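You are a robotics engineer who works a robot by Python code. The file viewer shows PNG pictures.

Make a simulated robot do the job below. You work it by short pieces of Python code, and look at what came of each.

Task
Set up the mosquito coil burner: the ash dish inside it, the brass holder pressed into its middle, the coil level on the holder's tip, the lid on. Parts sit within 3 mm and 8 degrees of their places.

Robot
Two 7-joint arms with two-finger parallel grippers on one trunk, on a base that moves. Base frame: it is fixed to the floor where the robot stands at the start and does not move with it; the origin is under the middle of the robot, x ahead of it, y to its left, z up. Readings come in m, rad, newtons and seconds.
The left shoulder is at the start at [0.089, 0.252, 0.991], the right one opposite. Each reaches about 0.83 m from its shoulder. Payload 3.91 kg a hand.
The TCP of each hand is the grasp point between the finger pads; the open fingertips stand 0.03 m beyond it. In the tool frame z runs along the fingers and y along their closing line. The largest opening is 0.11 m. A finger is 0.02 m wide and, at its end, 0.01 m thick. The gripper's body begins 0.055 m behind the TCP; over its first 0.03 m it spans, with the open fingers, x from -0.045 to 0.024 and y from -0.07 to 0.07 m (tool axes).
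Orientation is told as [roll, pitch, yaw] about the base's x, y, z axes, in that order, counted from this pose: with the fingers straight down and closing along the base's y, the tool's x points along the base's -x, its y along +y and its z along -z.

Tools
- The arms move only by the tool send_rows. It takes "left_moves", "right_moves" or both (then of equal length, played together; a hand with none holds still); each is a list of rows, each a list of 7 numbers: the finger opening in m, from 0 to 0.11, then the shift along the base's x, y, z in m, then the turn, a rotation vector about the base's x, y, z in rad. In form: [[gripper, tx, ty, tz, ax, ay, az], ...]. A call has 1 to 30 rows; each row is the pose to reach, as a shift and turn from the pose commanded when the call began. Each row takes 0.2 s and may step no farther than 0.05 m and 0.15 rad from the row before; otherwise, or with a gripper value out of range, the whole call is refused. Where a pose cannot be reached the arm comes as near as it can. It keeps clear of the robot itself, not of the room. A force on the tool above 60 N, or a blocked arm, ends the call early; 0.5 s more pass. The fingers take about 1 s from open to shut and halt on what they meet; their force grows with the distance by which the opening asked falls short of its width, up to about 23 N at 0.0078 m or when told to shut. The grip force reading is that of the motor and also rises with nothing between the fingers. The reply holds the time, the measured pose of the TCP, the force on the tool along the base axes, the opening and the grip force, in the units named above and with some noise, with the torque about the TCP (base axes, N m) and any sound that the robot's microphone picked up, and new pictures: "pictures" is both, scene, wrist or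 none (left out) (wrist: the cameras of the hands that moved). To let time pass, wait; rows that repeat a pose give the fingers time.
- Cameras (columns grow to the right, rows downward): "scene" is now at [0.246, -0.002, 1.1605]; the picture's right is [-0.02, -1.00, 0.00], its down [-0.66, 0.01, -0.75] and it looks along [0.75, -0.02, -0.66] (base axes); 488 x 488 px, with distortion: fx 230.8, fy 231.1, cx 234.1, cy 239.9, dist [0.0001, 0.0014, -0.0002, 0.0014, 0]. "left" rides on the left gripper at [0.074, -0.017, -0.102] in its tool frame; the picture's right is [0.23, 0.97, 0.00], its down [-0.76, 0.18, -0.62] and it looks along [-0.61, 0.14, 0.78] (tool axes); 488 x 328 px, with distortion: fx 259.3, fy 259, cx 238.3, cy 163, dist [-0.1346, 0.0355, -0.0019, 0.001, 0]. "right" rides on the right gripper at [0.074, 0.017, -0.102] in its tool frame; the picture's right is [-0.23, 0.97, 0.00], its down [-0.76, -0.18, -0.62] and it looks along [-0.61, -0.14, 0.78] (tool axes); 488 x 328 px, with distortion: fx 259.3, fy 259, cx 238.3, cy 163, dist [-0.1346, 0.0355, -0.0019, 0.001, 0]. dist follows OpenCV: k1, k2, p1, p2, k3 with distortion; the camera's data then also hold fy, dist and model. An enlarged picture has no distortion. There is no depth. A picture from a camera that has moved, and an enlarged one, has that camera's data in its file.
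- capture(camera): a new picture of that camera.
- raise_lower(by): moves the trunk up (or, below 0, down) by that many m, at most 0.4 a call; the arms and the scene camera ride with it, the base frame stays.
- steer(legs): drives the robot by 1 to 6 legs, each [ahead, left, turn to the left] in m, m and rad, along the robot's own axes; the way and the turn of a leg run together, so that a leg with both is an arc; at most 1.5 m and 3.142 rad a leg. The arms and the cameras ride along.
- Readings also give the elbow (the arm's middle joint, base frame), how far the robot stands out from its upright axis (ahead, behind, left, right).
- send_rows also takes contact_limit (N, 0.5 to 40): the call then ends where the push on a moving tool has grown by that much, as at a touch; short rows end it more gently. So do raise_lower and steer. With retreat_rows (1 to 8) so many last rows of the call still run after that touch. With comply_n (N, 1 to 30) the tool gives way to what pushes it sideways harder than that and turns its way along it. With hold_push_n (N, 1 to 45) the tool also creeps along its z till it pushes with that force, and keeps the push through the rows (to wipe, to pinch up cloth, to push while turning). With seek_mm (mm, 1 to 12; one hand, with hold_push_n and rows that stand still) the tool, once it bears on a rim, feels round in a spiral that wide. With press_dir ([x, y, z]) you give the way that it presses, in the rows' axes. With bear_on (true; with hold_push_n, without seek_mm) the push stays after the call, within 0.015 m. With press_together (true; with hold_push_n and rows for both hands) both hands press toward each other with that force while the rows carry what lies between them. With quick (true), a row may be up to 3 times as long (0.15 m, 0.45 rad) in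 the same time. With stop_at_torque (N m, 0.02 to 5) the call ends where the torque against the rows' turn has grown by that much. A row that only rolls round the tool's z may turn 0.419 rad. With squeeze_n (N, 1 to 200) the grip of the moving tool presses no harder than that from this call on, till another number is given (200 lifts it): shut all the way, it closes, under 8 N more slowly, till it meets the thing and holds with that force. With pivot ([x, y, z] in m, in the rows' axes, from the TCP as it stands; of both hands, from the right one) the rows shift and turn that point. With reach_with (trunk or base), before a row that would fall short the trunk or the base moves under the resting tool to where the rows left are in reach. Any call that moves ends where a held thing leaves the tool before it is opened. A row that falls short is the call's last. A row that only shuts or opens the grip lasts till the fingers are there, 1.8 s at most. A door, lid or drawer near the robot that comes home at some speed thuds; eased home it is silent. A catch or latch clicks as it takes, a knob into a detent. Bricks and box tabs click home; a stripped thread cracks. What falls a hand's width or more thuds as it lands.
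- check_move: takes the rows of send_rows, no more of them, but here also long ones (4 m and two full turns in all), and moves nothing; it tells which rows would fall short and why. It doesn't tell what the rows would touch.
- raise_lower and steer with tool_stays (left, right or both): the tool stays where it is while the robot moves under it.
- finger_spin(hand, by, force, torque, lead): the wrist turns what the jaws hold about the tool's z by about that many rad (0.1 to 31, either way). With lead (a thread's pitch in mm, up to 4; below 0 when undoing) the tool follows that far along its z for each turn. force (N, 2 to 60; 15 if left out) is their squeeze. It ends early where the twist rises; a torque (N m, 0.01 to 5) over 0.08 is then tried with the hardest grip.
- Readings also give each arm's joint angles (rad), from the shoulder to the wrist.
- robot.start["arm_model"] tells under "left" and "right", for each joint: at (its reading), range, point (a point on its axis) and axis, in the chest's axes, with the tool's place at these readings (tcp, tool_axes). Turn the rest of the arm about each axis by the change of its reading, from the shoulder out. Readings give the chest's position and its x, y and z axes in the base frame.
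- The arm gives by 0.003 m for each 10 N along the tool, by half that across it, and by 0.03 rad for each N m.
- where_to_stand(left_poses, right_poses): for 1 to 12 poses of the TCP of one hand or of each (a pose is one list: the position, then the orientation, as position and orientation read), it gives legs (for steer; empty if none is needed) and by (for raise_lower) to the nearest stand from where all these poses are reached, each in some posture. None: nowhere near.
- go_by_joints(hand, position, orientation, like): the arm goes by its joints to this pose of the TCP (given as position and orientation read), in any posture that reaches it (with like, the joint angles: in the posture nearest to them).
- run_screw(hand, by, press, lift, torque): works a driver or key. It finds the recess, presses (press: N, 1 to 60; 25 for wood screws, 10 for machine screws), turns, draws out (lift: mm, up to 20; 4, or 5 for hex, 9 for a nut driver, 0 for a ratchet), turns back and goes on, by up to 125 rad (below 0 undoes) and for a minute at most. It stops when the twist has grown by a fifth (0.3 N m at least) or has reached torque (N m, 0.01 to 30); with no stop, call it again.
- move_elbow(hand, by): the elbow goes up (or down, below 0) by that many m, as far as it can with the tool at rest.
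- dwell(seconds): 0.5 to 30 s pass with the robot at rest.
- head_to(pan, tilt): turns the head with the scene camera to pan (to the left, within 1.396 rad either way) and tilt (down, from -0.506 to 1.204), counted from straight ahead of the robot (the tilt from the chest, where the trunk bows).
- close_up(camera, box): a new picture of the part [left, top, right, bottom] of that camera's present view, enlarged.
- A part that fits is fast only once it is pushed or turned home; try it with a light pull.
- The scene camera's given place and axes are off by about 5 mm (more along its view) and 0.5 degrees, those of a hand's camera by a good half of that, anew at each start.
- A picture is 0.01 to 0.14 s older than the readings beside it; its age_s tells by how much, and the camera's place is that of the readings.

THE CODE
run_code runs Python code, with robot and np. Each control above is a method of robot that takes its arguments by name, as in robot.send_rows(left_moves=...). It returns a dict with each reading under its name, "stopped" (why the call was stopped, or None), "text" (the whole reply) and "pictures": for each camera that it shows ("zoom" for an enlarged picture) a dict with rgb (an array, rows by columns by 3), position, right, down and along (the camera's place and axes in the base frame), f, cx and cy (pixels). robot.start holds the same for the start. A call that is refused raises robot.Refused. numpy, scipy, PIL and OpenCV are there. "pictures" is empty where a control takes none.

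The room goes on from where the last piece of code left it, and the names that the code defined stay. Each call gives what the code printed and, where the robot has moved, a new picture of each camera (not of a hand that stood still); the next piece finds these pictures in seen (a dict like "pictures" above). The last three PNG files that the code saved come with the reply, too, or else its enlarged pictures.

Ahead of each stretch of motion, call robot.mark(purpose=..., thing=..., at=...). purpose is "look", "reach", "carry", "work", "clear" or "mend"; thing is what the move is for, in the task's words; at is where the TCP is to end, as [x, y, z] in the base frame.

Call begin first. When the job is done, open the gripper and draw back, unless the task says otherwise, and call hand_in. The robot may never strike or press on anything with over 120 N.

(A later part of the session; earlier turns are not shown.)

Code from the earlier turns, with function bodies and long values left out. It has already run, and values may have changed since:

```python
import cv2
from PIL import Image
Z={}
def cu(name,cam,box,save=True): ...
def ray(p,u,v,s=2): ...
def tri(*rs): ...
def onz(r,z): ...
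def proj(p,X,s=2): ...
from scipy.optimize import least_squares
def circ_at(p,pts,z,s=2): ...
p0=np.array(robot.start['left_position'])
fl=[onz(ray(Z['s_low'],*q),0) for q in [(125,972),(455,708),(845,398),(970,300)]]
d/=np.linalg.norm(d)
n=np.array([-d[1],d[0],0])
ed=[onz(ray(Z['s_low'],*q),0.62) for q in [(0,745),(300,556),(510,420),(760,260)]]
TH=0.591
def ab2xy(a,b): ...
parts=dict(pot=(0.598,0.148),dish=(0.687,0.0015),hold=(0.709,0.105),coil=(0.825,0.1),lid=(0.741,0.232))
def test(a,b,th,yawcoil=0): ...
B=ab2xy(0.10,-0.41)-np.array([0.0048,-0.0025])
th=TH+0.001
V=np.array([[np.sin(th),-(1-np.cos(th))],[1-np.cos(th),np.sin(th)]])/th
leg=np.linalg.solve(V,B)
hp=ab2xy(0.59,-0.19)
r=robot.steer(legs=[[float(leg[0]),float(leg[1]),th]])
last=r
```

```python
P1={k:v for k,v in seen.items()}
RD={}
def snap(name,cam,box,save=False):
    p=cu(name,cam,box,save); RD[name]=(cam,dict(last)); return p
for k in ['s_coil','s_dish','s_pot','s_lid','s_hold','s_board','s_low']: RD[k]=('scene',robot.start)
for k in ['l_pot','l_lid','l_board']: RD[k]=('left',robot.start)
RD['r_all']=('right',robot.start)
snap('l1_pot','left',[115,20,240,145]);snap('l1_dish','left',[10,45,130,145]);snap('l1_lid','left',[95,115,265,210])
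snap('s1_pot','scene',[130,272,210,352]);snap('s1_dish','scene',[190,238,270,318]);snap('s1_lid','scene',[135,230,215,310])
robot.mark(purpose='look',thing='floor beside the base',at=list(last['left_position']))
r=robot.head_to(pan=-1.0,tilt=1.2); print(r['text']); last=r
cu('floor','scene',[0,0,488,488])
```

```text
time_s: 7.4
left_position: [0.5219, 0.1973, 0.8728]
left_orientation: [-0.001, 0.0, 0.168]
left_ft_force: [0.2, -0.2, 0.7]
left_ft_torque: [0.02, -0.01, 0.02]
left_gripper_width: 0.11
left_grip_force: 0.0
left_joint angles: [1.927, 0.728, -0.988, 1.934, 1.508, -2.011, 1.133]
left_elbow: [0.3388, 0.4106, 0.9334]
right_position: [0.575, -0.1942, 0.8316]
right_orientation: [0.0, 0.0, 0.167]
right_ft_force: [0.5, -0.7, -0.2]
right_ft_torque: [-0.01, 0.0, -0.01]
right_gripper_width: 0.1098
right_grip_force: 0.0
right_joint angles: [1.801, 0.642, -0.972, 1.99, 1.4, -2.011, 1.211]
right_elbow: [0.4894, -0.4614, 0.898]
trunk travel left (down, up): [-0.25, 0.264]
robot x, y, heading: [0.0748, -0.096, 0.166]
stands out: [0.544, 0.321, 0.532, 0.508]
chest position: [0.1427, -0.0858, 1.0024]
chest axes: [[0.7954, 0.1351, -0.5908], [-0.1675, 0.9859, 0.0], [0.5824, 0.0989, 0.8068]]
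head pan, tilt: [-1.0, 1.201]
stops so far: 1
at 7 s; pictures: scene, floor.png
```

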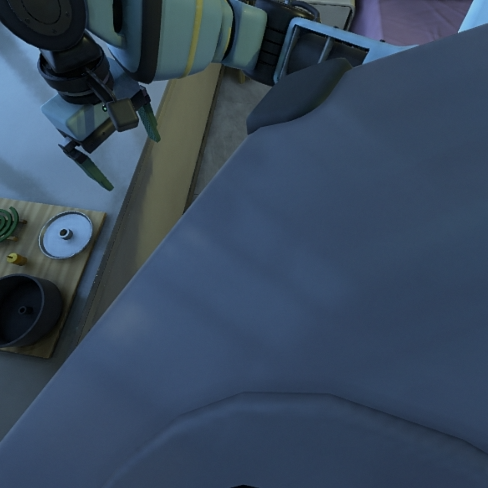

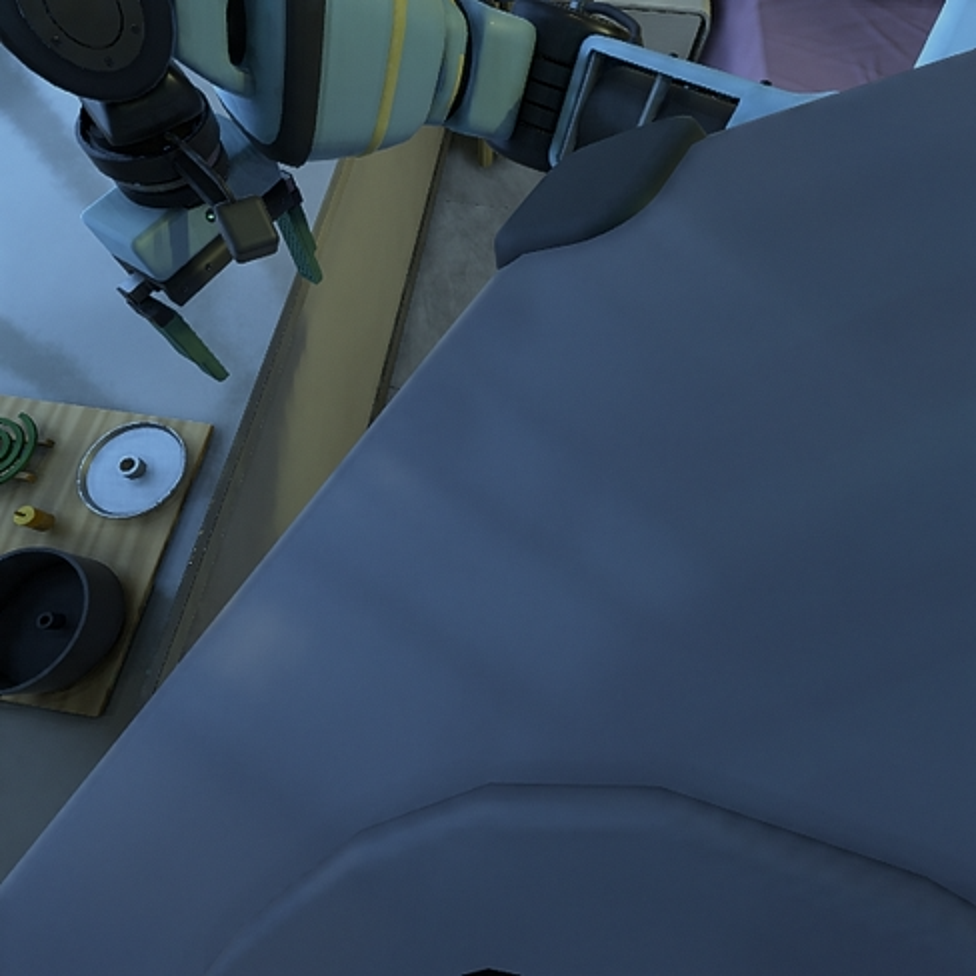

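```python
snap('s2_dish','scene',[0,190,120,310]); snap('s2_pot','scene',[0,260,90,350])
pl=np.array(last['left_position'])
for q in ([0.825,0.10,0.665],[0.825,0.10,0.73],[0.741,0.232,0.68],[0.69,0,0.665]):
    print(q,robot.check_move(left_moves=[[0.05,*(np.array(q)-pl),0,0,0.3]])['text'])
print(robot.where_to_stand(left_poses=[[0.825,0.10,0.665,0,0,0.6],[0.825,0.10,0.73,0,0,0.6],[0.598,0.148,0.68,0,0,0.6]])['text'])
def test2(dxy,yaw=0.6):
    L={k:np.array(v)-dxy for k,v in parts.items()}
    seq=[('dish',.74),('dish',.665),('dish',.75),('pot',.75),('pot',.67),('pot',.74),('hold',.74),('hold',.675),('hold',.75),('pot',.75),('pot',.68),('pot',.75),('coil',.74),('coil',.665),('coil',.74),('pot',.75),('pot',.69),('pot',.76),('lid',.76),('lid',.68),('lid',.76),('pot',.76)]
    rows=[[0.05,*(np.r_[L[k],z]-pl),0,0,yaw-0.168] for k,z in seq]
    print(dxy,robot.check_move(left_moves=rows)['text'])
for s in (0.15,0.2,0.25,0.3): test2(ab2xy(-0.01,-s))
F=Z['floor']
print([onz(ray(F,*q),0) for q in [(372,425),(497,270),(490,165),(545,175)]], onz(ray(F,800,80),0.5))
```

```text
[0.825, 0.1, 0.665] left hand would fall short: row 1 (row 1: the arm is stretched; short by 0.093 m and 0.07 rad; no clear posture reaches the last pose from here; it does with the base 0.1 m ahead and 0.0 to the left and the trunk moved by -0.15; with reach_with the robot looks for a place from which the rows are in reach)
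[0.825, 0.1, 0.73] left hand would fall short: row 1 (row 1: the arm is stretched; short by 0.08 m and 0.052 rad; no clear posture reaches the last pose from here; it does with the base 0.1 m ahead and 0.0 to the left and the trunk moved by -0.15; with reach_with the robot looks for a place from which the rows are in reach)
[0.741, 0.232, 0.68] every row is in reach
[0.69, 0, 0.665] every row is in reach
legs: [[0.225, -0.075, 0.0]]
by: 0.0
[ 0.0753 -0.1301] left hand would fall short: row 14, 15 (row 14: the arm is stretched; short by 0.039 m and 0.0 rad; another posture of the arm reaches the last pose; with reach_with the robot looks for a place from which the rows are in reach)
[ 0.1031 -0.1716] every row is in reach
[ 0.131  -0.2132] every row is in reach
[ 0.1589 -0.2547] every row is in reach
[array([ 0.867 , -0.3713,  0.    ]), array([ 0.9777, -1.0166,  0.    ]), array([ 1.3148, -1.364 ,  0.    ]), array([ 1.1387, -1.4557,  0.    ])] [ 0.5282 -1.4653  0.5   ]
at 7 s; pictures: scene, 042_zoom.png, 043_zoom.png
```

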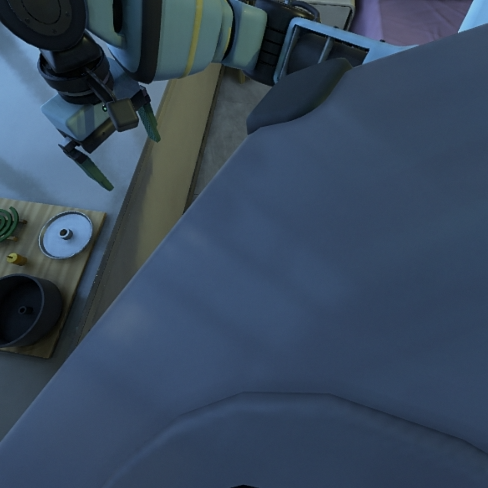

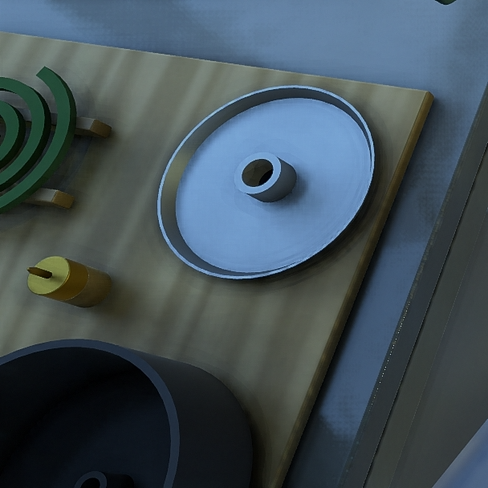

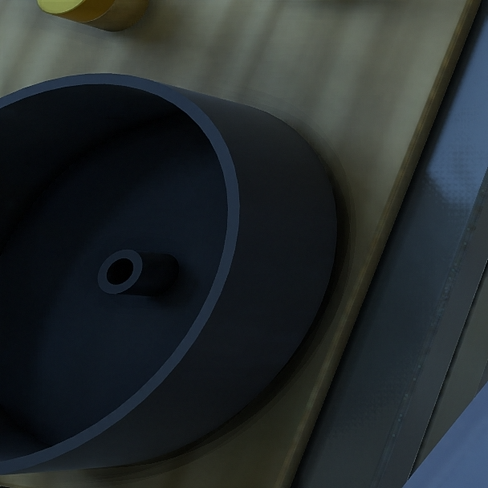

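```python
d=ab2xy(-0.01,-0.26); h=0.166
leg=[float(d[0]*np.cos(h)+d[1]*np.sin(h)),float(-d[0]*np.sin(h)+d[1]*np.cos(h)),0.0]; print(leg)
robot.mark(purpose='reach',thing='ash dish',at=[float(pl[0]+d[0]),float(pl[1]+d[1]),0.873])
r=robot.steer(legs=[leg]); print(r['text']); last=r
if not r['stopped']:
    r=robot.head_to(pan=0.75,tilt=0.8); print(r['text']); last=r
```

```text
[0.09809301592375011, -0.24099327838548304, 0.0]
time_s: 9.1
left_position: [0.5219, 0.1973, 0.8728]
left_orientation: [-0.001, 0.0, 0.168]
left_ft_force: [0.5, 0.3, -0.1]
left_ft_torque: [-0.03, -0.02, 0.0]
left_gripper_width: 0.11
left_grip_force: 0.1
left_joint angles: [1.927, 0.728, -0.988, 1.934, 1.508, -2.011, 1.133]
left_elbow: [0.3388, 0.4106, 0.9334]
right_position: [0.575, -0.1942, 0.8316]
right_orientation: [0.0, 0.0, 0.167]
right_ft_force: [-0.7, -0.7, -1.0]
right_ft_torque: [0.0, 0.01, -0.01]
right_gripper_width: 0.1098
right_grip_force: 0.0
right_joint angles: [1.801, 0.642, -0.972, 1.99, 1.4, -2.011, 1.211]
right_elbow: [0.4894, -0.4614, 0.898]
trunk travel left (down, up): [-0.25, 0.264]
robot x, y, heading: [0.0748, -0.096, 0.166]
stands out: [0.544, 0.321, 0.532, 0.508]
chest position: [0.1427, -0.0858, 1.0024]
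chest axes: [[0.7954, 0.1351, -0.5908], [-0.1675, 0.9859, 0.0], [0.5824, 0.0989, 0.8068]]
head pan, tilt: [-1.0, 1.201]
stops so far: 2
stopped in leg 1: the robot was blocked (the scanner: something stands in the base's way); the commanded pose is now the measured one
at 9 s; pictures: scene
```

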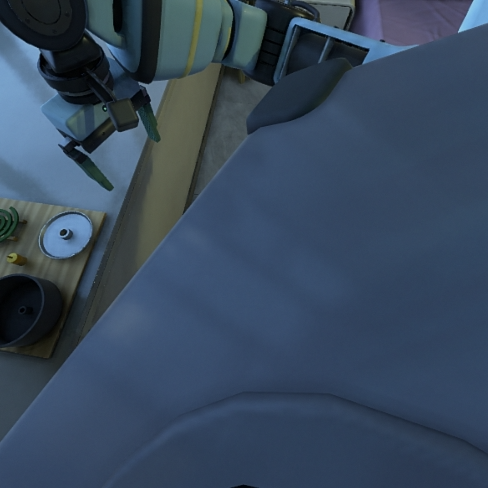

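```python
robot.mark(purpose='look',thing='floor beside the base',at=list(last['right_position']))
rows=[[0.11,0,0,0,0,0,-1.85*i/6] for i in range(1,7)]
print(robot.check_move(right_moves=rows)['text'])
r=robot.send_rows(right_moves=rows); print(r['text']); last=r
cu('rfloor','right',[0,0,488,328])
```

```text
every row is in reach
time_s: 12.5
left_position: [0.5221, 0.1971, 0.8724]
left_orientation: [-0.001, 0.0, 0.168]
left_ft_force: [0.0, -0.2, -0.1]
left_ft_torque: [0.03, -0.01, 0.01]
left_gripper_width: 0.11
left_grip_force: 0.0
left_joint angles: [1.92, 0.73, -0.991, 1.934, 1.504, -2.005, 1.129]
left_elbow: [0.3387, 0.4117, 0.936]
right_position: [0.5747, -0.1941, 0.8316]
right_orientation: [-0.002, 0.0, -1.684]
right_ft_force: [-0.3, -0.3, -0.2]
right_ft_torque: [0.05, 0.03, 0.02]
right_gripper_width: 0.1098
right_grip_force: 0.1
right_joint angles: [2.716, 0.661, -2.114, 1.986, 1.873, -1.236, 3.014]
right_elbow: [0.4763, -0.4702, 1.1188]
right joints allow a turn about the tool's z of: [0.0, -5.934]
trunk travel left (down, up): [-0.25, 0.264]
robot x, y, heading: [0.0748, -0.096, 0.166]
stands out: [0.552, 0.321, 0.532, 0.512]
chest position: [0.1409, -0.0857, 1.0053]
chest axes: [[0.7964, 0.1354, -0.5894], [-0.1675, 0.9859, 0.0002], [0.5811, 0.0985, 0.8078]]
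head pan, tilt: [-1.0, 1.201]
stops so far: 2
at 13 s; pictures: scene, right, rfloor.png
```

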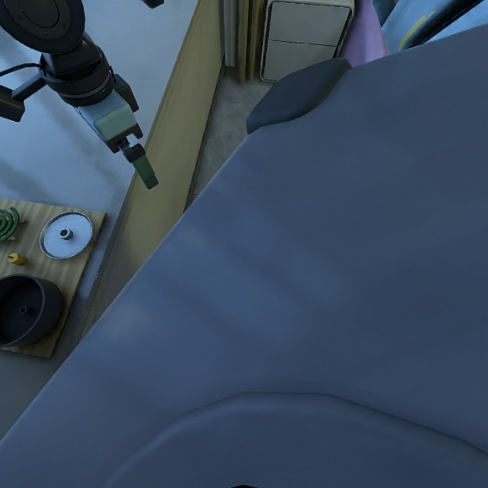

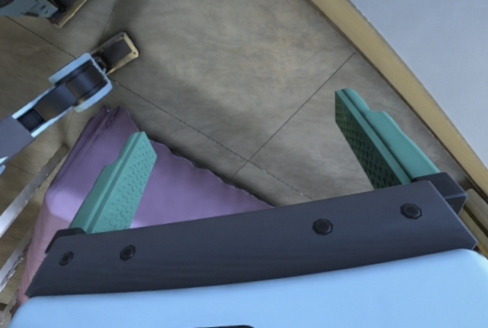

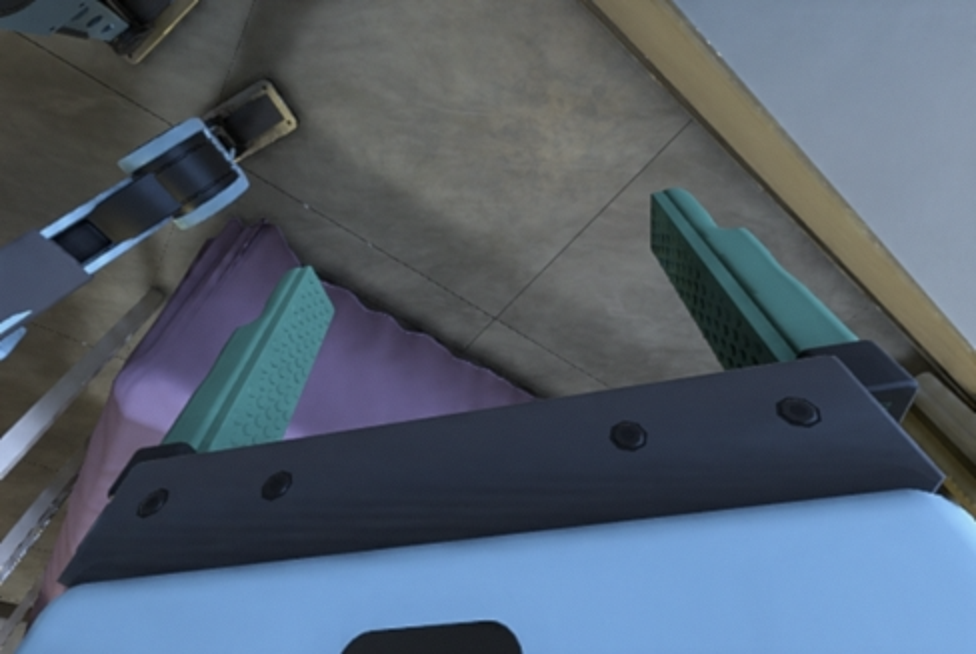

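```python
F=Z['rfloor']
def ab(p): return np.array([p[0]*np.cos(TH)+p[1]*np.sin(TH),-p[0]*np.sin(TH)+p[1]*np.cos(TH)])
for nm,q,z in [('toe1',(265,80),0.01),('toe2',(298,124),0.01),('lfoot',(135,63),0.01),('lfoot2',(195,0),.01),('bedc',(240,220),0.0),('bedc',(270,222),0.0),('bedc',(270,222),0.05),('bedc',(270,222),0.15),('bed',(350,290),0.05),('bed',(535,395),0.05),('bedl',(208,242),0.05),('bedtop',(125,400),0.5),('wall',(690,120),0),('wall',(585,5),0),('ladder',(155,295),0)]:
    X=onz(ray(F,*q),z); print(nm,X,ab(X))
print('base',ab([0.0748,-0.096]))
cu('rf2','right',[0,0,230,230])
```

```text
toe1 [ 0.1707 -0.152   0.01  ] [ 0.0571 -0.2214]
toe2 [ 0.1841 -0.2381  0.01  ] [ 0.0202 -0.3003]
lfoot [-0.0332 -0.0503  0.01  ] [-0.0556 -0.0232]
lfoot2 [ 0.1341 -0.0118  0.01  ] [ 0.1048 -0.0845]
bedc [-0.0606 -0.3711  0.    ] [-0.2571 -0.2744]
bedc [ 0.0001 -0.3979  0.    ] [-0.2216 -0.3305]
bedc [ 0.0322 -0.3832  0.05  ] [-0.1868 -0.3361]
bedc [ 0.0963 -0.3539  0.15  ] [-0.1172 -0.3475]
bed [ 0.1046 -0.5957  0.05  ] [-0.2451 -0.553 ]
bed [ 0.423  -1.0986  0.05  ] [-0.2608 -1.148 ]
bedl [-0.1259 -0.3779  0.05  ] [-0.3151 -0.2436]
bedtop [-0.0457 -0.4166  0.5   ] [-0.27   -0.3205]
wall [ 0.9054 -0.49    0.    ] [ 0.4788 -0.9114]
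wall [ 0.7486 -0.2388  0.    ] [ 0.4886 -0.6155]
ladder [-0.3978 -0.4701  0.    ] [-0.5923 -0.1687]
base [ 0.0086 -0.1214]
at 13 s; pictures: rf2.png
```

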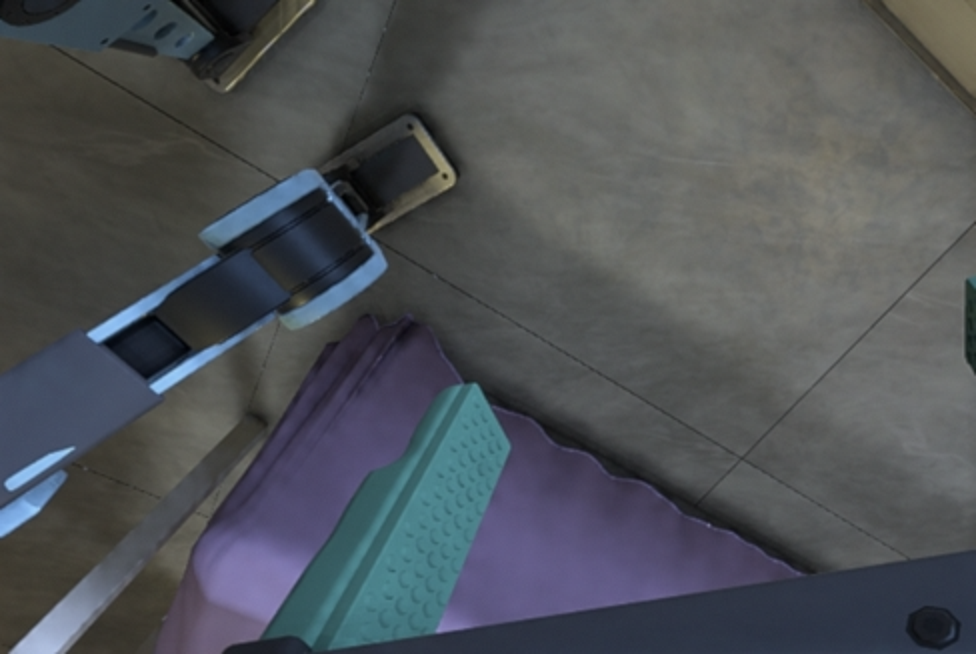

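```python
h=0.166; fw=np.array([np.cos(h),np.sin(h),0]); lf=np.array([-np.sin(h),np.cos(h),0]); B0=np.array([0.0748,-0.096,0])
for nm,q,lat in [('knee outer',(248,182),-0.16),('knee outer',(248,182),-0.14),('knee inner',(200,120),-0.05),('thigh',(50,245),-0.07)]:
    o,d=ray(F,*q); t=(lat-(o-B0)@lf)/(d@lf); X=o+t*d; print(nm,(X-B0)@fw,X[2])
pl=np.array(last['left_position'])
for s,l in ((0.11,-0.02),(0.13,-0.02),(0.15,-0.02)):
    d=(fw*s+lf*l)[:2]; print(ab(B0[:2]+d)); test2(d,0.6); test2(d,0.0)
```

```text
knee outer 0.16639038512249407 0.4028905703757123
knee outer 0.3172856925277162 0.6346102078040687
knee inner -0.1905367956805777 -0.16922600669753862
thigh -0.855083377925373 -0.19679782672591717
[ 0.1006 -0.185 ]
[ 0.1118 -0.0015] every row is in reach
[ 0.1118 -0.0015] every row is in reach
[ 0.1188 -0.1932]
[0.1315 0.0018] every row is in reach
[0.1315 0.0018] every row is in reach
[ 0.137  -0.2015]
[0.1512 0.0051] every row is in reach
[0.1512 0.0051] every row is in reach
at 13 s; pictures: scene
```

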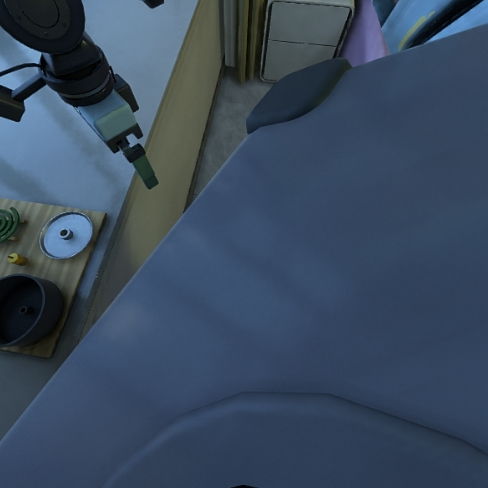

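```python
from scipy.spatial.transform import Rotation as Rot
def smooth(n): 
    t=np.arange(1,n+1)/n; return t*t*(3-2*t)*0.5+t*0.5
pr=np.array(last['right_position']); tgt=np.array([0.50,-0.32,0.85])
rows=[[0.11,*((tgt-pr)*s),0,0,1.85*s] for s in smooth(16)]
print(robot.check_move(right_moves=rows)['text'])
robot.mark(purpose='clear',thing='right hand',at=list(tgt))
r=robot.send_rows(right_moves=rows); last=r; print(r['stopped'],r['right_position'],r['right_elbow'])
robot.mark(purpose='reach',thing='ash dish',at=list(pl+fw*0.14-lf*0.02))
r=robot.steer(legs=[[0.14,-0.02,0.0]]); last=r; print(r['stopped'],r['robot x, y, heading'])
r=robot.head_to(pan=0.2,tilt=0.85); last=r; print(r['text'])
```

```text
every row is in reach
None [0.4999, -0.3187, 0.8509] [0.3822, -0.6062, 1.0436]
None [0.209, -0.0961, 0.172]
time_s: 19.6
left_position: [0.6643, 0.2026, 0.8735]
left_orientation: [-0.001, 0.0, 0.17]
left_ft_force: [0.2, 0.1, 0.3]
left_ft_torque: [-0.01, 0.01, 0.02]
left_gripper_width: 0.11
left_grip_force: 0.1
left_joint angles: [1.923, 0.73, -0.99, 1.934, 1.506, -2.009, 1.131]
left_elbow: [0.482, 0.4173, 0.9332]
right_position: [0.6443, -0.3138, 0.8516]
right_orientation: [-0.003, 0.0, 0.169]
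right_ft_force: [0.9, -0.4, 0.5]
right_ft_torque: [0.01, -0.01, 0.04]
right_gripper_width: 0.1098
right_grip_force: 0.1
right_joint angles: [2.63, 1.206, -1.868, 2.346, 1.752, -1.545, 1.115]
right_elbow: [0.5272, -0.5991, 1.045]
trunk travel left (down, up): [-0.251, 0.263]
robot x, y, heading: [0.2133, -0.0927, 0.172]
stands out: [0.544, 0.321, 0.532, 0.621]
chest position: [0.2865, -0.0812, 1.0034]
chest axes: [[0.7958, 0.1364, -0.59], [-0.1689, 0.9856, 0.0], [0.5816, 0.0997, 0.8074]]
head pan, tilt: [0.201, 0.852]
stops so far: 2
at 20 s; pictures: scene, right, left
```

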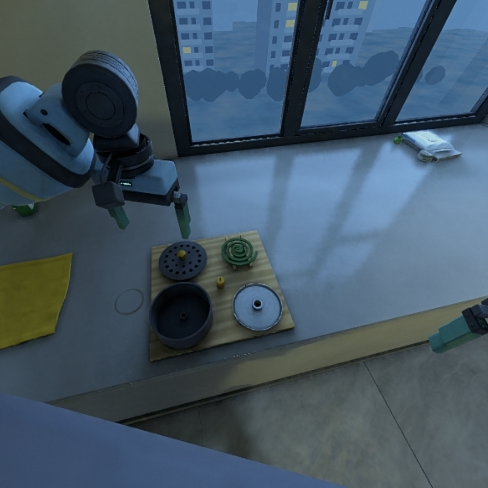

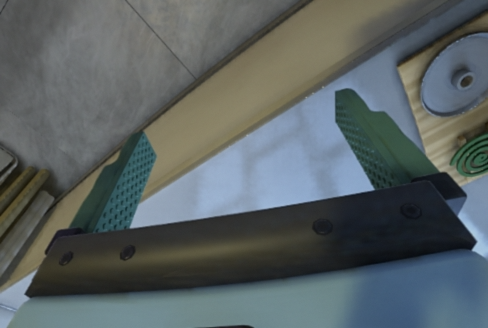

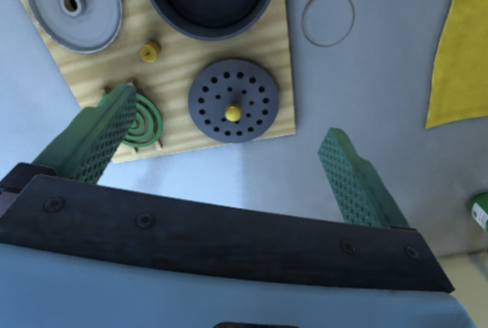

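```python
snap('s3_pot','scene',[142,275,223,356],True);snap('s3_dish','scene',[212,262,293,343],True);snap('s3_coil','scene',[200,220,281,301],True)
snap('s3_lid','scene',[143,222,224,303]);snap('s3_board','scene',[135,210,305,380])
snap('l3_lid','left',[170,52,300,148]);snap('l3_hold','left',[70,15,190,95]);snap('l3_coil','left',[85,75,205,165]);snap('l3_dish','left',[15,0,135,80])
snap('r3_dish','right',[390,25,488,185])
print({a:b for a,b in Z['s3_pot'].items() if a!='rgb'})
```

```text
{'position': array([ 0.4454, -0.0367,  1.1505]), 'right': array([ 0.3621, -0.9321,  0.    ]), 'down': array([-0.7009, -0.2723, -0.6592]), 'along': array([ 0.6145,  0.2387, -0.752 ]), 'f': 1386.5, 'cx': 554.8, 'cy': -210.1, 'age_s': 0.09}
at 20 s; pictures: s3_pot.png, s3_dish.png, s3_coil.png
```

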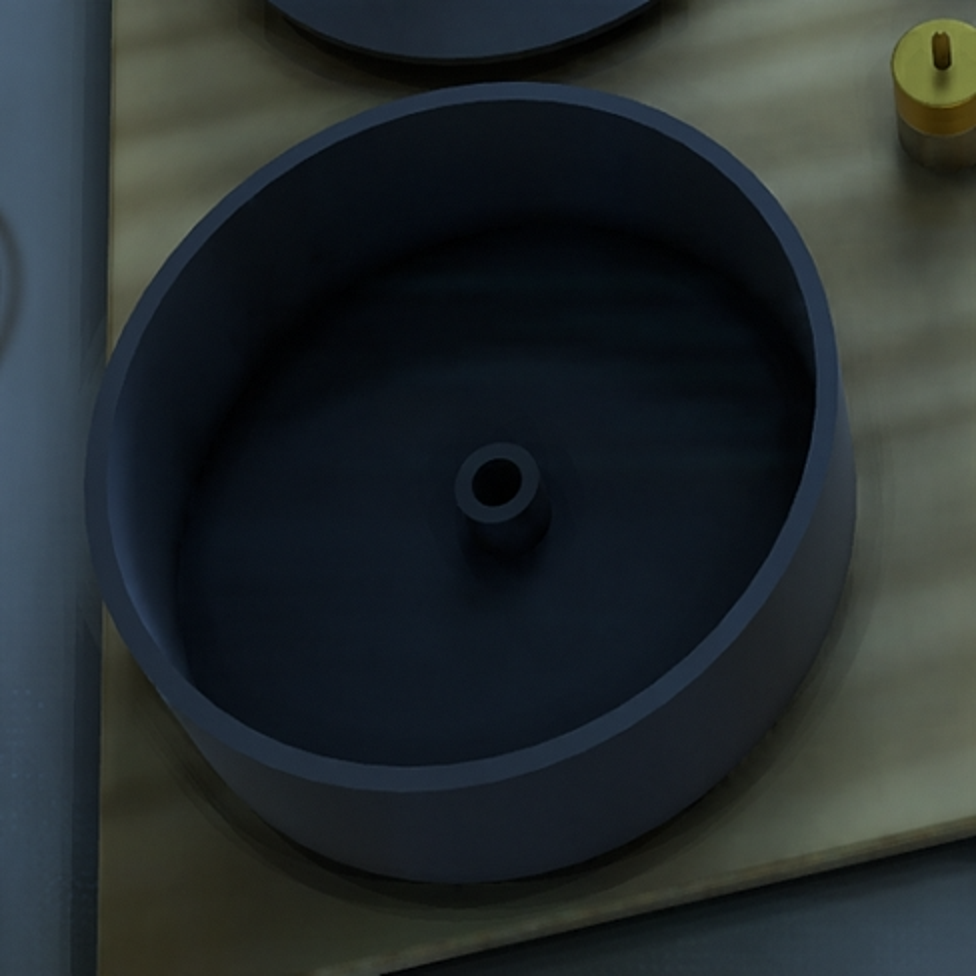

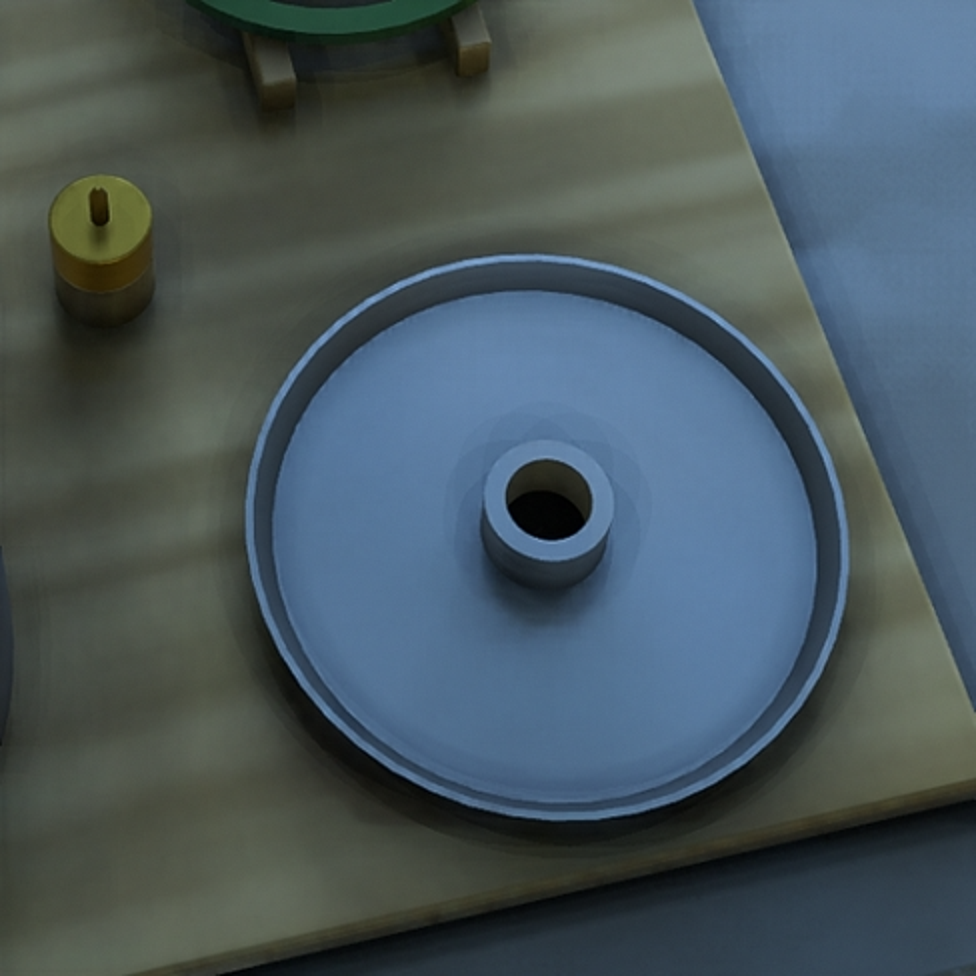

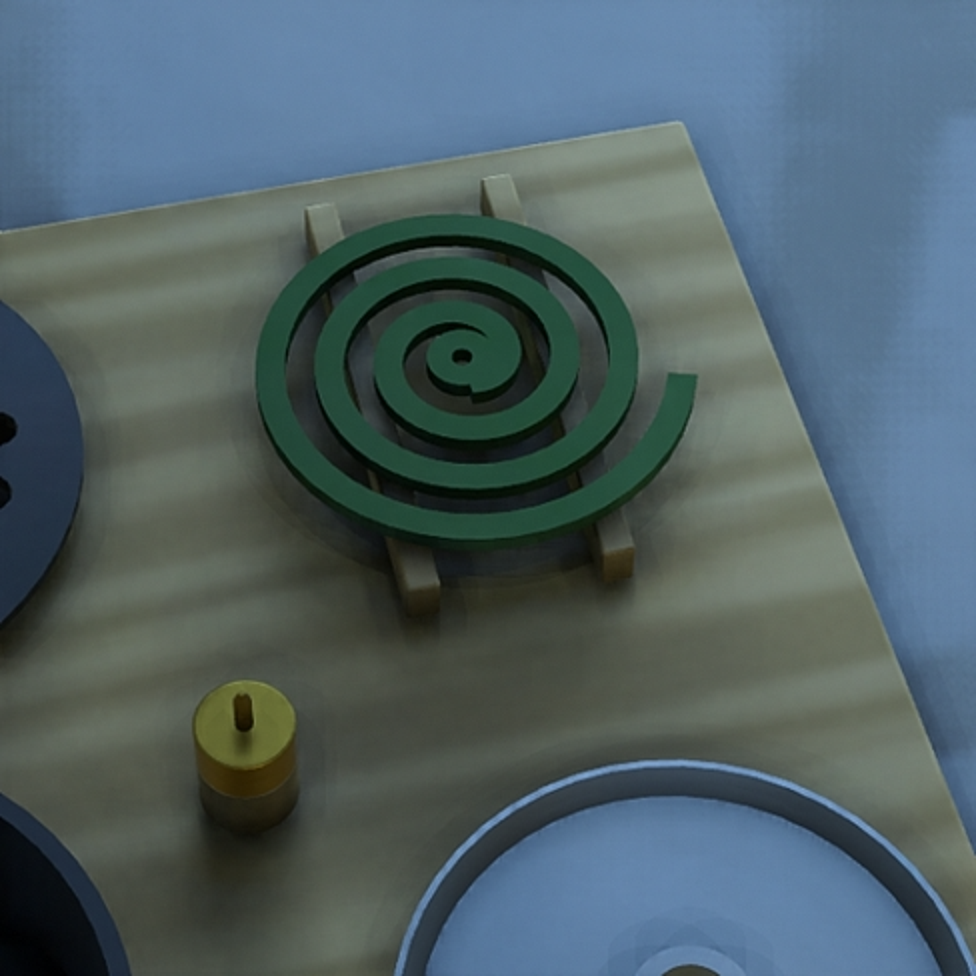

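```python
from scipy.ndimage import map_coordinates, gaussian_filter
MO={'scene':np.zeros(6),'left':np.zeros(6),'right':np.zeros(6)}
VO={}
def vkey(n): return (RD[n][0],round(RD[n][1]['time_s'],1))
def corr(p,m):
    R=np.stack([p['right'],p['down'],p['along']],1); u,_,vt=np.linalg.svd(R); R=u@vt
    q=dict(p); q['position']=p['position']+R@m[:3]; R2=R@Rot.from_rotvec(m[3:]).as_matrix()
    q['right'],q['down'],q['along']=R2.T; return q
def cam(n,view=True):
    m=MO[RD[n][0]]+(VO.get(vkey(n),0) if view else 0); return corr(Z[n],m)
def gray(n,ch=None):
    g=Z[n]['rgb'].astype(float)
    g=g.mean(2) if ch is None else g@np.array(ch,float)
    return gaussian_filter(g,0.7)
def cpts(c,N):
    t=np.arange(N)*2*np.pi/N
    return np.c_[c[0]+c[3]*np.cos(t),c[1]+c[3]*np.sin(t),np.full(N,c[2])],t
def samp(g,P): return map_coordinates(g,[P[...,1],P[...,0]],order=1,mode='nearest')
def edges(n,c,pol,search=25,win=2.5,N=72,ch=None,off=None,thr=0.35,arc=None,p=None):
    # pol=+1: brighter outside; -1 darker outside; 0 either
    p=p or cam(n); g=gray(n,ch); H,W=g.shape
    X,t=cpts(c,N); U=proj(p,X,1)
    T=np.roll(U,-1,0)-np.roll(U,1,0); Nn=np.c_[T[:,1],-T[:,0]]; Nn/=np.linalg.norm(Nn,axis=1)[:,None]
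    if ((U-U.mean(0))*Nn).sum()<0: Nn=-Nn
    use=np.ones(N,bool) if arc is None else ((np.degrees(t)-arc[0])%360<=(arc[1]-arc[0]))
    def gr(P,Nn):
        d=samp(g,P+Nn*0.8)-samp(g,P-Nn*0.8); d=d*pol if pol else abs(d)
        ok=(P[...,0]>2)&(P[...,0]<W-3)&(P[...,1]>2)&(P[...,1]<H-3); return d*ok
    o=np.zeros(2) if off is None else np.array(off,float)
    if search:
        sh=np.stack(np.meshgrid(np.arange(-search,search+1.),np.arange(-search,search+1.)),-1).reshape(-1,2)+o
        d=gr(U[None,use]+sh[:,None],Nn[None,use]); sc=(np.sign(d)*np.sqrt(abs(d))).sum(1); o=sh[sc.argmax()]
    s=np.arange(-win,win+.01,0.1); D=gr((U+o)[:,None]+s[None,:,None]*Nn[:,None],Nn[:,None])
    D=gaussian_filter(D,[0,3],mode='nearest'); k=D.argmax(1); v=D.max(1)
    ok=use&(k>0)&(k<len(s)-1)&(v>max(0.8,thr*np.median(v[use])))
    return (U+o+s[k][:,None]*Nn)[ok],o
def show(n,circs=(),pts=(),name=None,gain=1.0,p=None,P3=()):
    im=np.clip(Z[n]['rgb']*gain,0,255).astype(np.uint8); im=cv2.resize(im,None,fx=2,fy=2,interpolation=cv2.INTER_CUBIC)
    p=p or cam(n)
    for c in circs:
        for u,v in proj(p,cpts(c,48 if c[3]>0.006 else 12)[0],2): cv2.circle(im,(int(round(u*16)),int(round(v*16))),16,(255,0,0),-1,cv2.LINE_AA,4)
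    for X in P3:
        for u,v in proj(p,X,2): cv2.circle(im,(int(round(u*16)),int(round(v*16))),20,(255,0,255),-1,cv2.LINE_AA,4)
    for E in pts:
        for u,v in E: cv2.circle(im,(int(round((u*2+.5)*16)),int(round((v*2+.5)*16))),16,(255,255,0),-1,cv2.LINE_AA,4)
    if name: Image.fromarray(im).save(name+'.png')
    return im
def mosaic(ims,name,cols=3,w=600):
    T=[]
    for im in ims:
        s=w/max(im.shape[:2]); i=cv2.resize(im,None,fx=s,fy=s,interpolation=cv2.INTER_AREA); t=np.zeros((w,w,3),np.uint8); t[:i.shape[0],:i.shape[1]]=i[:w,:w]; T.append(t)
    while len(T)%cols: T.append(np.zeros((w,w,3),np.uint8))
    Image.fromarray(np.vstack([np.hstack(T[i:i+cols]) for i in range(0,len(T),cols)])).save(name+'.png')
C={'sock_i':[0.598,0.1477,0.652,0.0045],'rim_i':[0.598,0.1477,0.685,0.0618],'col_i':[0.6855,0.0015,0.649,0.0083],'dish_o':[0.6855,0.0015,0.6415,0.0587],'hold':[0.709,0.1053,0.656,0.0105],'coil_h':[0.825,0.1007,0.645,0.0024]}
POL={'sock_i':(1,None),'rim_i':(1,None),'col_i':(1,None),'dish_o':(-1,[-1,0,1.5]),'hold':(-1,[0,1,-0.5]),'coil_h':(1,[-0.5,1,0])}
want={'sock_i':['s_pot','l_pot','l1_pot','s1_pot','s2_pot','s3_pot'],'rim_i':['s_pot','l_pot','l1_pot','s1_pot','s3_pot'],
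'col_i':['s_dish','l1_dish','s1_dish','s2_dish','s3_dish','l3_dish','r3_dish'],'dish_o':['s_dish','l1_dish','s1_dish','s2_dish','s3_dish','l3_dish','r3_dish'],
'hold':['s_coil','l_lid','l1_lid','s1_lid','s2_dish','s3_coil','l3_hold'],'coil_h':['s_coil','s3_coil','l1_lid','s1_lid']}
OB={}
for k,ns in want.items():
    for n in ns:
        E,o=edges(n,C[k],POL[k][0],search=30 if k!='coil_h' else 14,win=4 if C[k][3]>0.02 else 2.5,ch=POL[k][1],N=72 if C[k][3]>0.02 else 32); OB[(k,n)]=E; print(k,n,len(E),o)
names=sorted({n for k,n in OB})
mosaic([show(n,pts=[E for (k,m),E in OB.items() if m==n],gain=1.4) for n in names[:9]],'m1')
mosaic([show(n,pts=[E for (k,m),E in OB.items() if m==n],gain=1.4) for n in names[9:]],'m2')
print(names)
```

```text
sock_i s_pot 32 [-1.  0.]
sock_i l_pot 32 [0. 0.]
sock_i l1_pot 32 [-4.  3.]
sock_i s1_pot 32 [ 4. -4.]
sock_i s2_pot 32 [ 13. -11.]
sock_i s3_pot 32 [  9. -13.]
rim_i s_pot 70 [-1.  0.]
rim_i l_pot 54 [-1. -2.]
rim_i l1_pot 40 [-5.  1.]
rim_i s1_pot 67 [ 5. -4.]
rim_i s3_pot 52 [  8. -11.]
col_i s_dish 32 [-1.  0.]
col_i l1_dish 32 [2. 4.]
col_i s1_dish 32 [ 4. -4.]
col_i s2_dish 32 [ 9. -7.]
col_i s3_dish 32 [  7. -14.]
col_i l3_dish 9 [ 7. 30.]
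col_i r3_dish 21 [ 5. 29.]
dish_o s_dish 72 [-1.  0.]
dish_o l1_dish 44 [4. 7.]
dish_o s1_dish 72 [ 4. -3.]
dish_o s2_dish 72 [ 9. -7.]
dish_o s3_dish 72 [  6. -12.]
dish_o l3_dish 34 [ 4. 26.]
dish_o r3_dish 28 [-29.   2.]
hold s_coil 31 [-1. -1.]
hold l_lid 30 [ 0. -1.]
hold l1_lid 32 [-3.  1.]
hold s1_lid 32 [ 4. -3.]
hold s2_dish 30 [ 9. -7.]
hold s3_coil 32 [  7. -10.]
hold l3_hold 30 [-6. 21.]
coil_h s_coil 32 [0. 0.]
coil_h s3_coil 32 [ 5. -6.]
coil_h l1_lid 32 [-5. -2.]
coil_h s1_lid 32 [ 3. -1.]
['l1_dish', 'l1_lid', 'l1_pot', 'l3_dish', 'l3_hold', 'l_lid', 'l_pot', 'r3_dish', 's1_dish', 's1_lid', 's1_pot', 's2_dish', 's2_pot', 's3_coil', 's3_dish', 's3_pot', 's_coil', 's_dish', 's_pot']
at 20 s; pictures: m1.png
```

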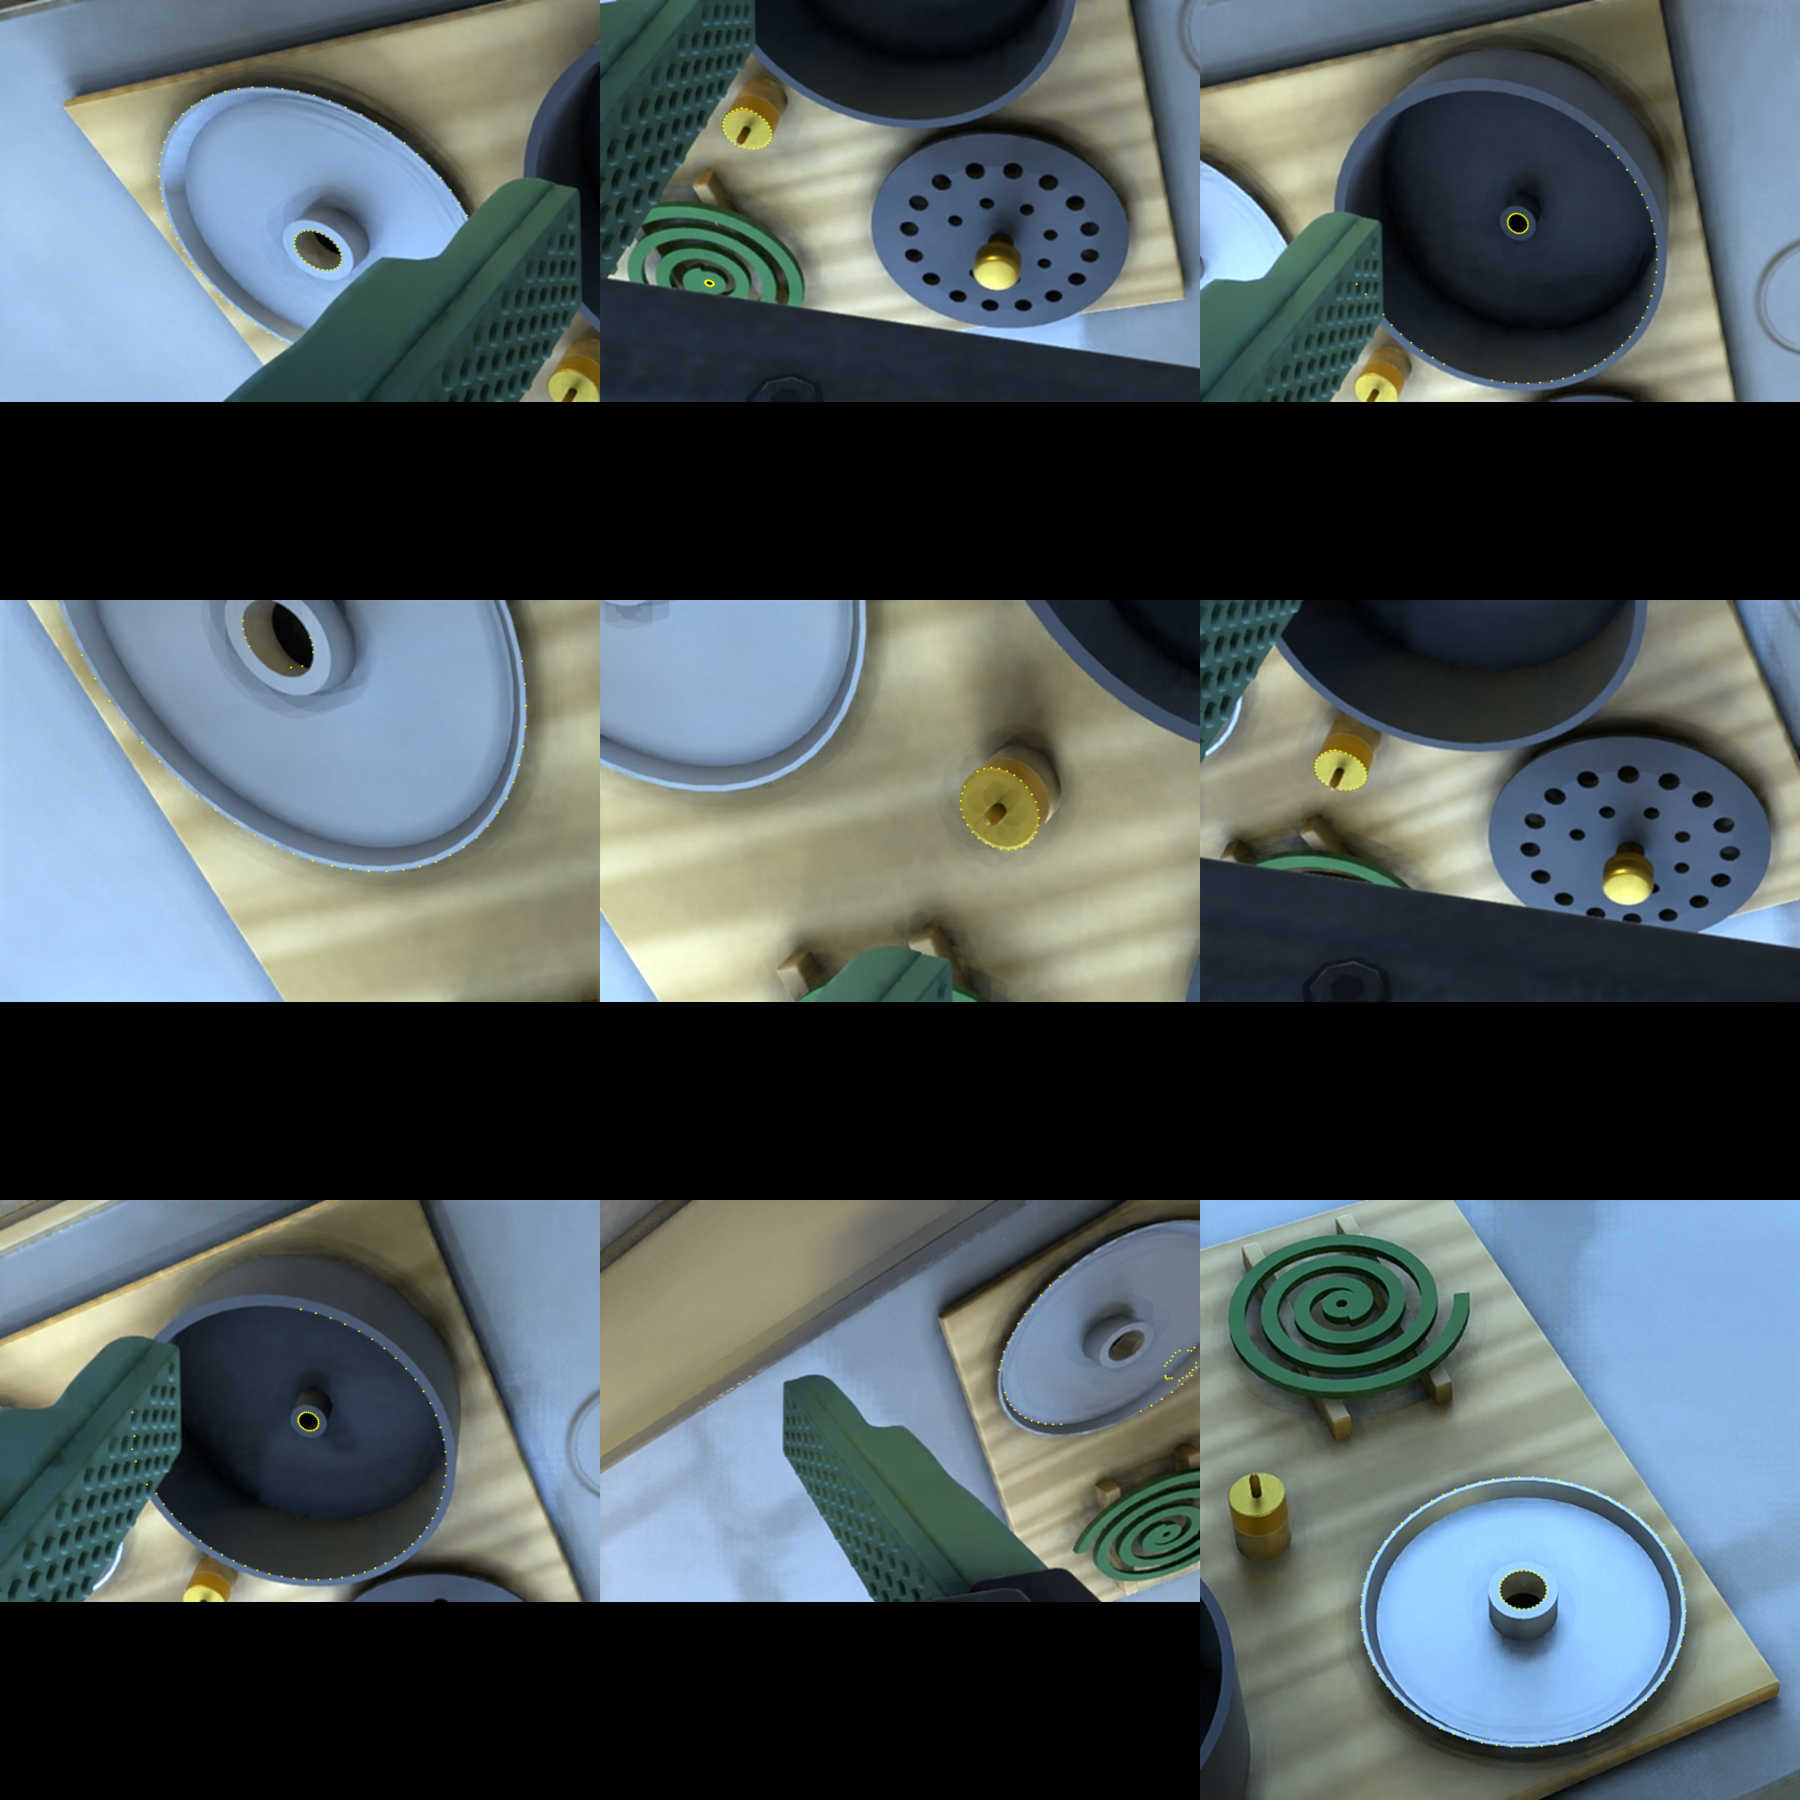

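```python
for k in [('col_i','l3_dish'),('col_i','r3_dish'),('dish_o','r3_dish'),('dish_o','l3_dish')]: OB.pop(k,None)
def rays(p,E):
    x=(E[:,0]-p['cx'])/p['f']; y=(E[:,1]-p['cy'])/p['f']
    return p['along']+x[:,None]*p['right']+y[:,None]*p['down']
def cres(p,c,E):
    d=rays(p,E); t=(c[2]-p['position'][2])/d[:,2]; P=p['position']+d*t[:,None]
    return (np.hypot(P[:,0]-c[0],P[:,1]-c[1])-c[3])*p['f']/t
SIGM={'scene':np.r_[.004,.004,.007,[.009]*3],'left':np.r_[.0025,.0025,.004,[.005]*3],'right':np.r_[.0025,.0025,.004,[.005]*3]}
SIGV=np.r_[[.0004]*3,[.0008]*3]
EXTRA=[]
def BA(verbose=True):
    ks=sorted({k for k,n in OB}); cs=sorted({RD[n][0] for k,n in OB}); vs=sorted({vkey(n) for k,n in OB})
    x0=np.concatenate([C[k] for k in ks]+[MO[c] for c in cs]+[VO.get(v,np.zeros(6)) for v in vs])
    def un(x):
        i=0
        for k in ks: C[k]=list(x[i:i+4]); i+=4
        for c in cs: MO[c]=x[i:i+6].copy(); i+=6
        for v in vs: VO[v]=x[i:i+6].copy(); i+=6
    def f(x):
        un(x); cm={n:cam(n) for n in {n for k,n in OB}}; R=[]
        for (k,n),E in OB.items():
            e=cres(cm[n],C[k],E)/0.4; e=np.sign(e)*np.sqrt(2*np.log1p(e*e/2)); R.append(e*np.sqrt(min(1,8/max(len(E),1))))
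        R+=[MO[c]/SIGM[c] for c in cs]+[VO[v]/SIGV for v in vs]+[np.atleast_1d(g()) for g in EXTRA]
        return np.concatenate(R)
    s=least_squares(f,x0,x_scale=0.001,max_nfev=60); un(s.x)
    sd=np.sqrt(np.diag(np.linalg.pinv(s.jac.T@s.jac)))
    if verbose:
        for i,k in enumerate(ks):
            if not k.startswith('lh'): print(k,np.array(C[k]),'sd mm',np.round(sd[4*i:4*i+4]*1000,2))
        for i,c in enumerate(cs): print(c,MO[c],np.round(sd[4*len(ks)+6*i:4*len(ks)+6*i+6]*1000,2))
        for v in vs: print(v,np.round(VO[v]*1000,2))
        print('cost',s.cost,{(k,n):round(float(np.median(abs(cres(cam(n),C[k],E)))),2) for (k,n),E in OB.items() if np.median(abs(cres(cam(n),C[k],E)))>0.35})
import time; t0=time.time(); BA(); print(time.time()-t0)
```

```text
coil_h [0.8403 0.1018 0.6294 0.0023] sd mm [1.83 1.42 2.18 0.04]
col_i [0.7007 0.0002 0.6294 0.0087] sd mm [1.4  1.33 2.01 0.04]
dish_o [0.7007 0.0002 0.6213 0.0611] sd mm [1.41 1.33 2.02 0.2 ]
hold [0.7225 0.1072 0.6398 0.0106] sd mm [1.4  1.22 2.01 0.05]
rim_i [0.6079 0.1514 0.6695 0.0639] sd mm [1.08 1.03 1.91 0.2 ]
sock_i [0.608  0.1514 0.6354 0.0047] sd mm [1.09 1.04 1.92 0.03]
left [ 0.0018  0.0016  0.0011 -0.0002  0.0093  0.0031] [0.99 1.29 1.83 1.44 2.   2.08]
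scene [-0.0001  0.     -0.0012 -0.0016  0.0027 -0.0006] [1.2  1.65 1.96 1.17 1.67 1.9 ]
('left', 0.0) [-0.06  0.07  0.05  0.07 -0.08  0.19]
('left', 5.8) [ 0.16  0.14 -0.1  -0.29  0.33 -0.18]
('left', 19.6) [-0.05 -0.17  0.06  0.21 -0.01  0.07]
('scene', 0.0) [-0.15 -0.01  0.02 -0.13  0.01 -0.02]
('scene', 5.8) [ 0.08  0.03 -0.    0.14 -0.2  -0.07]
('scene', 7.4) [ 0.05 -0.06 -0.   -0.05  0.11  0.14]
('scene', 19.6) [ 0.03  0.04 -0.01  0.02  0.1  -0.06]
cost 47.2618207434785 {('hold', 'l3_hold'): 0.42}
9.699793815612793
at 20 s; pictures: none, as the robot has not moved
```

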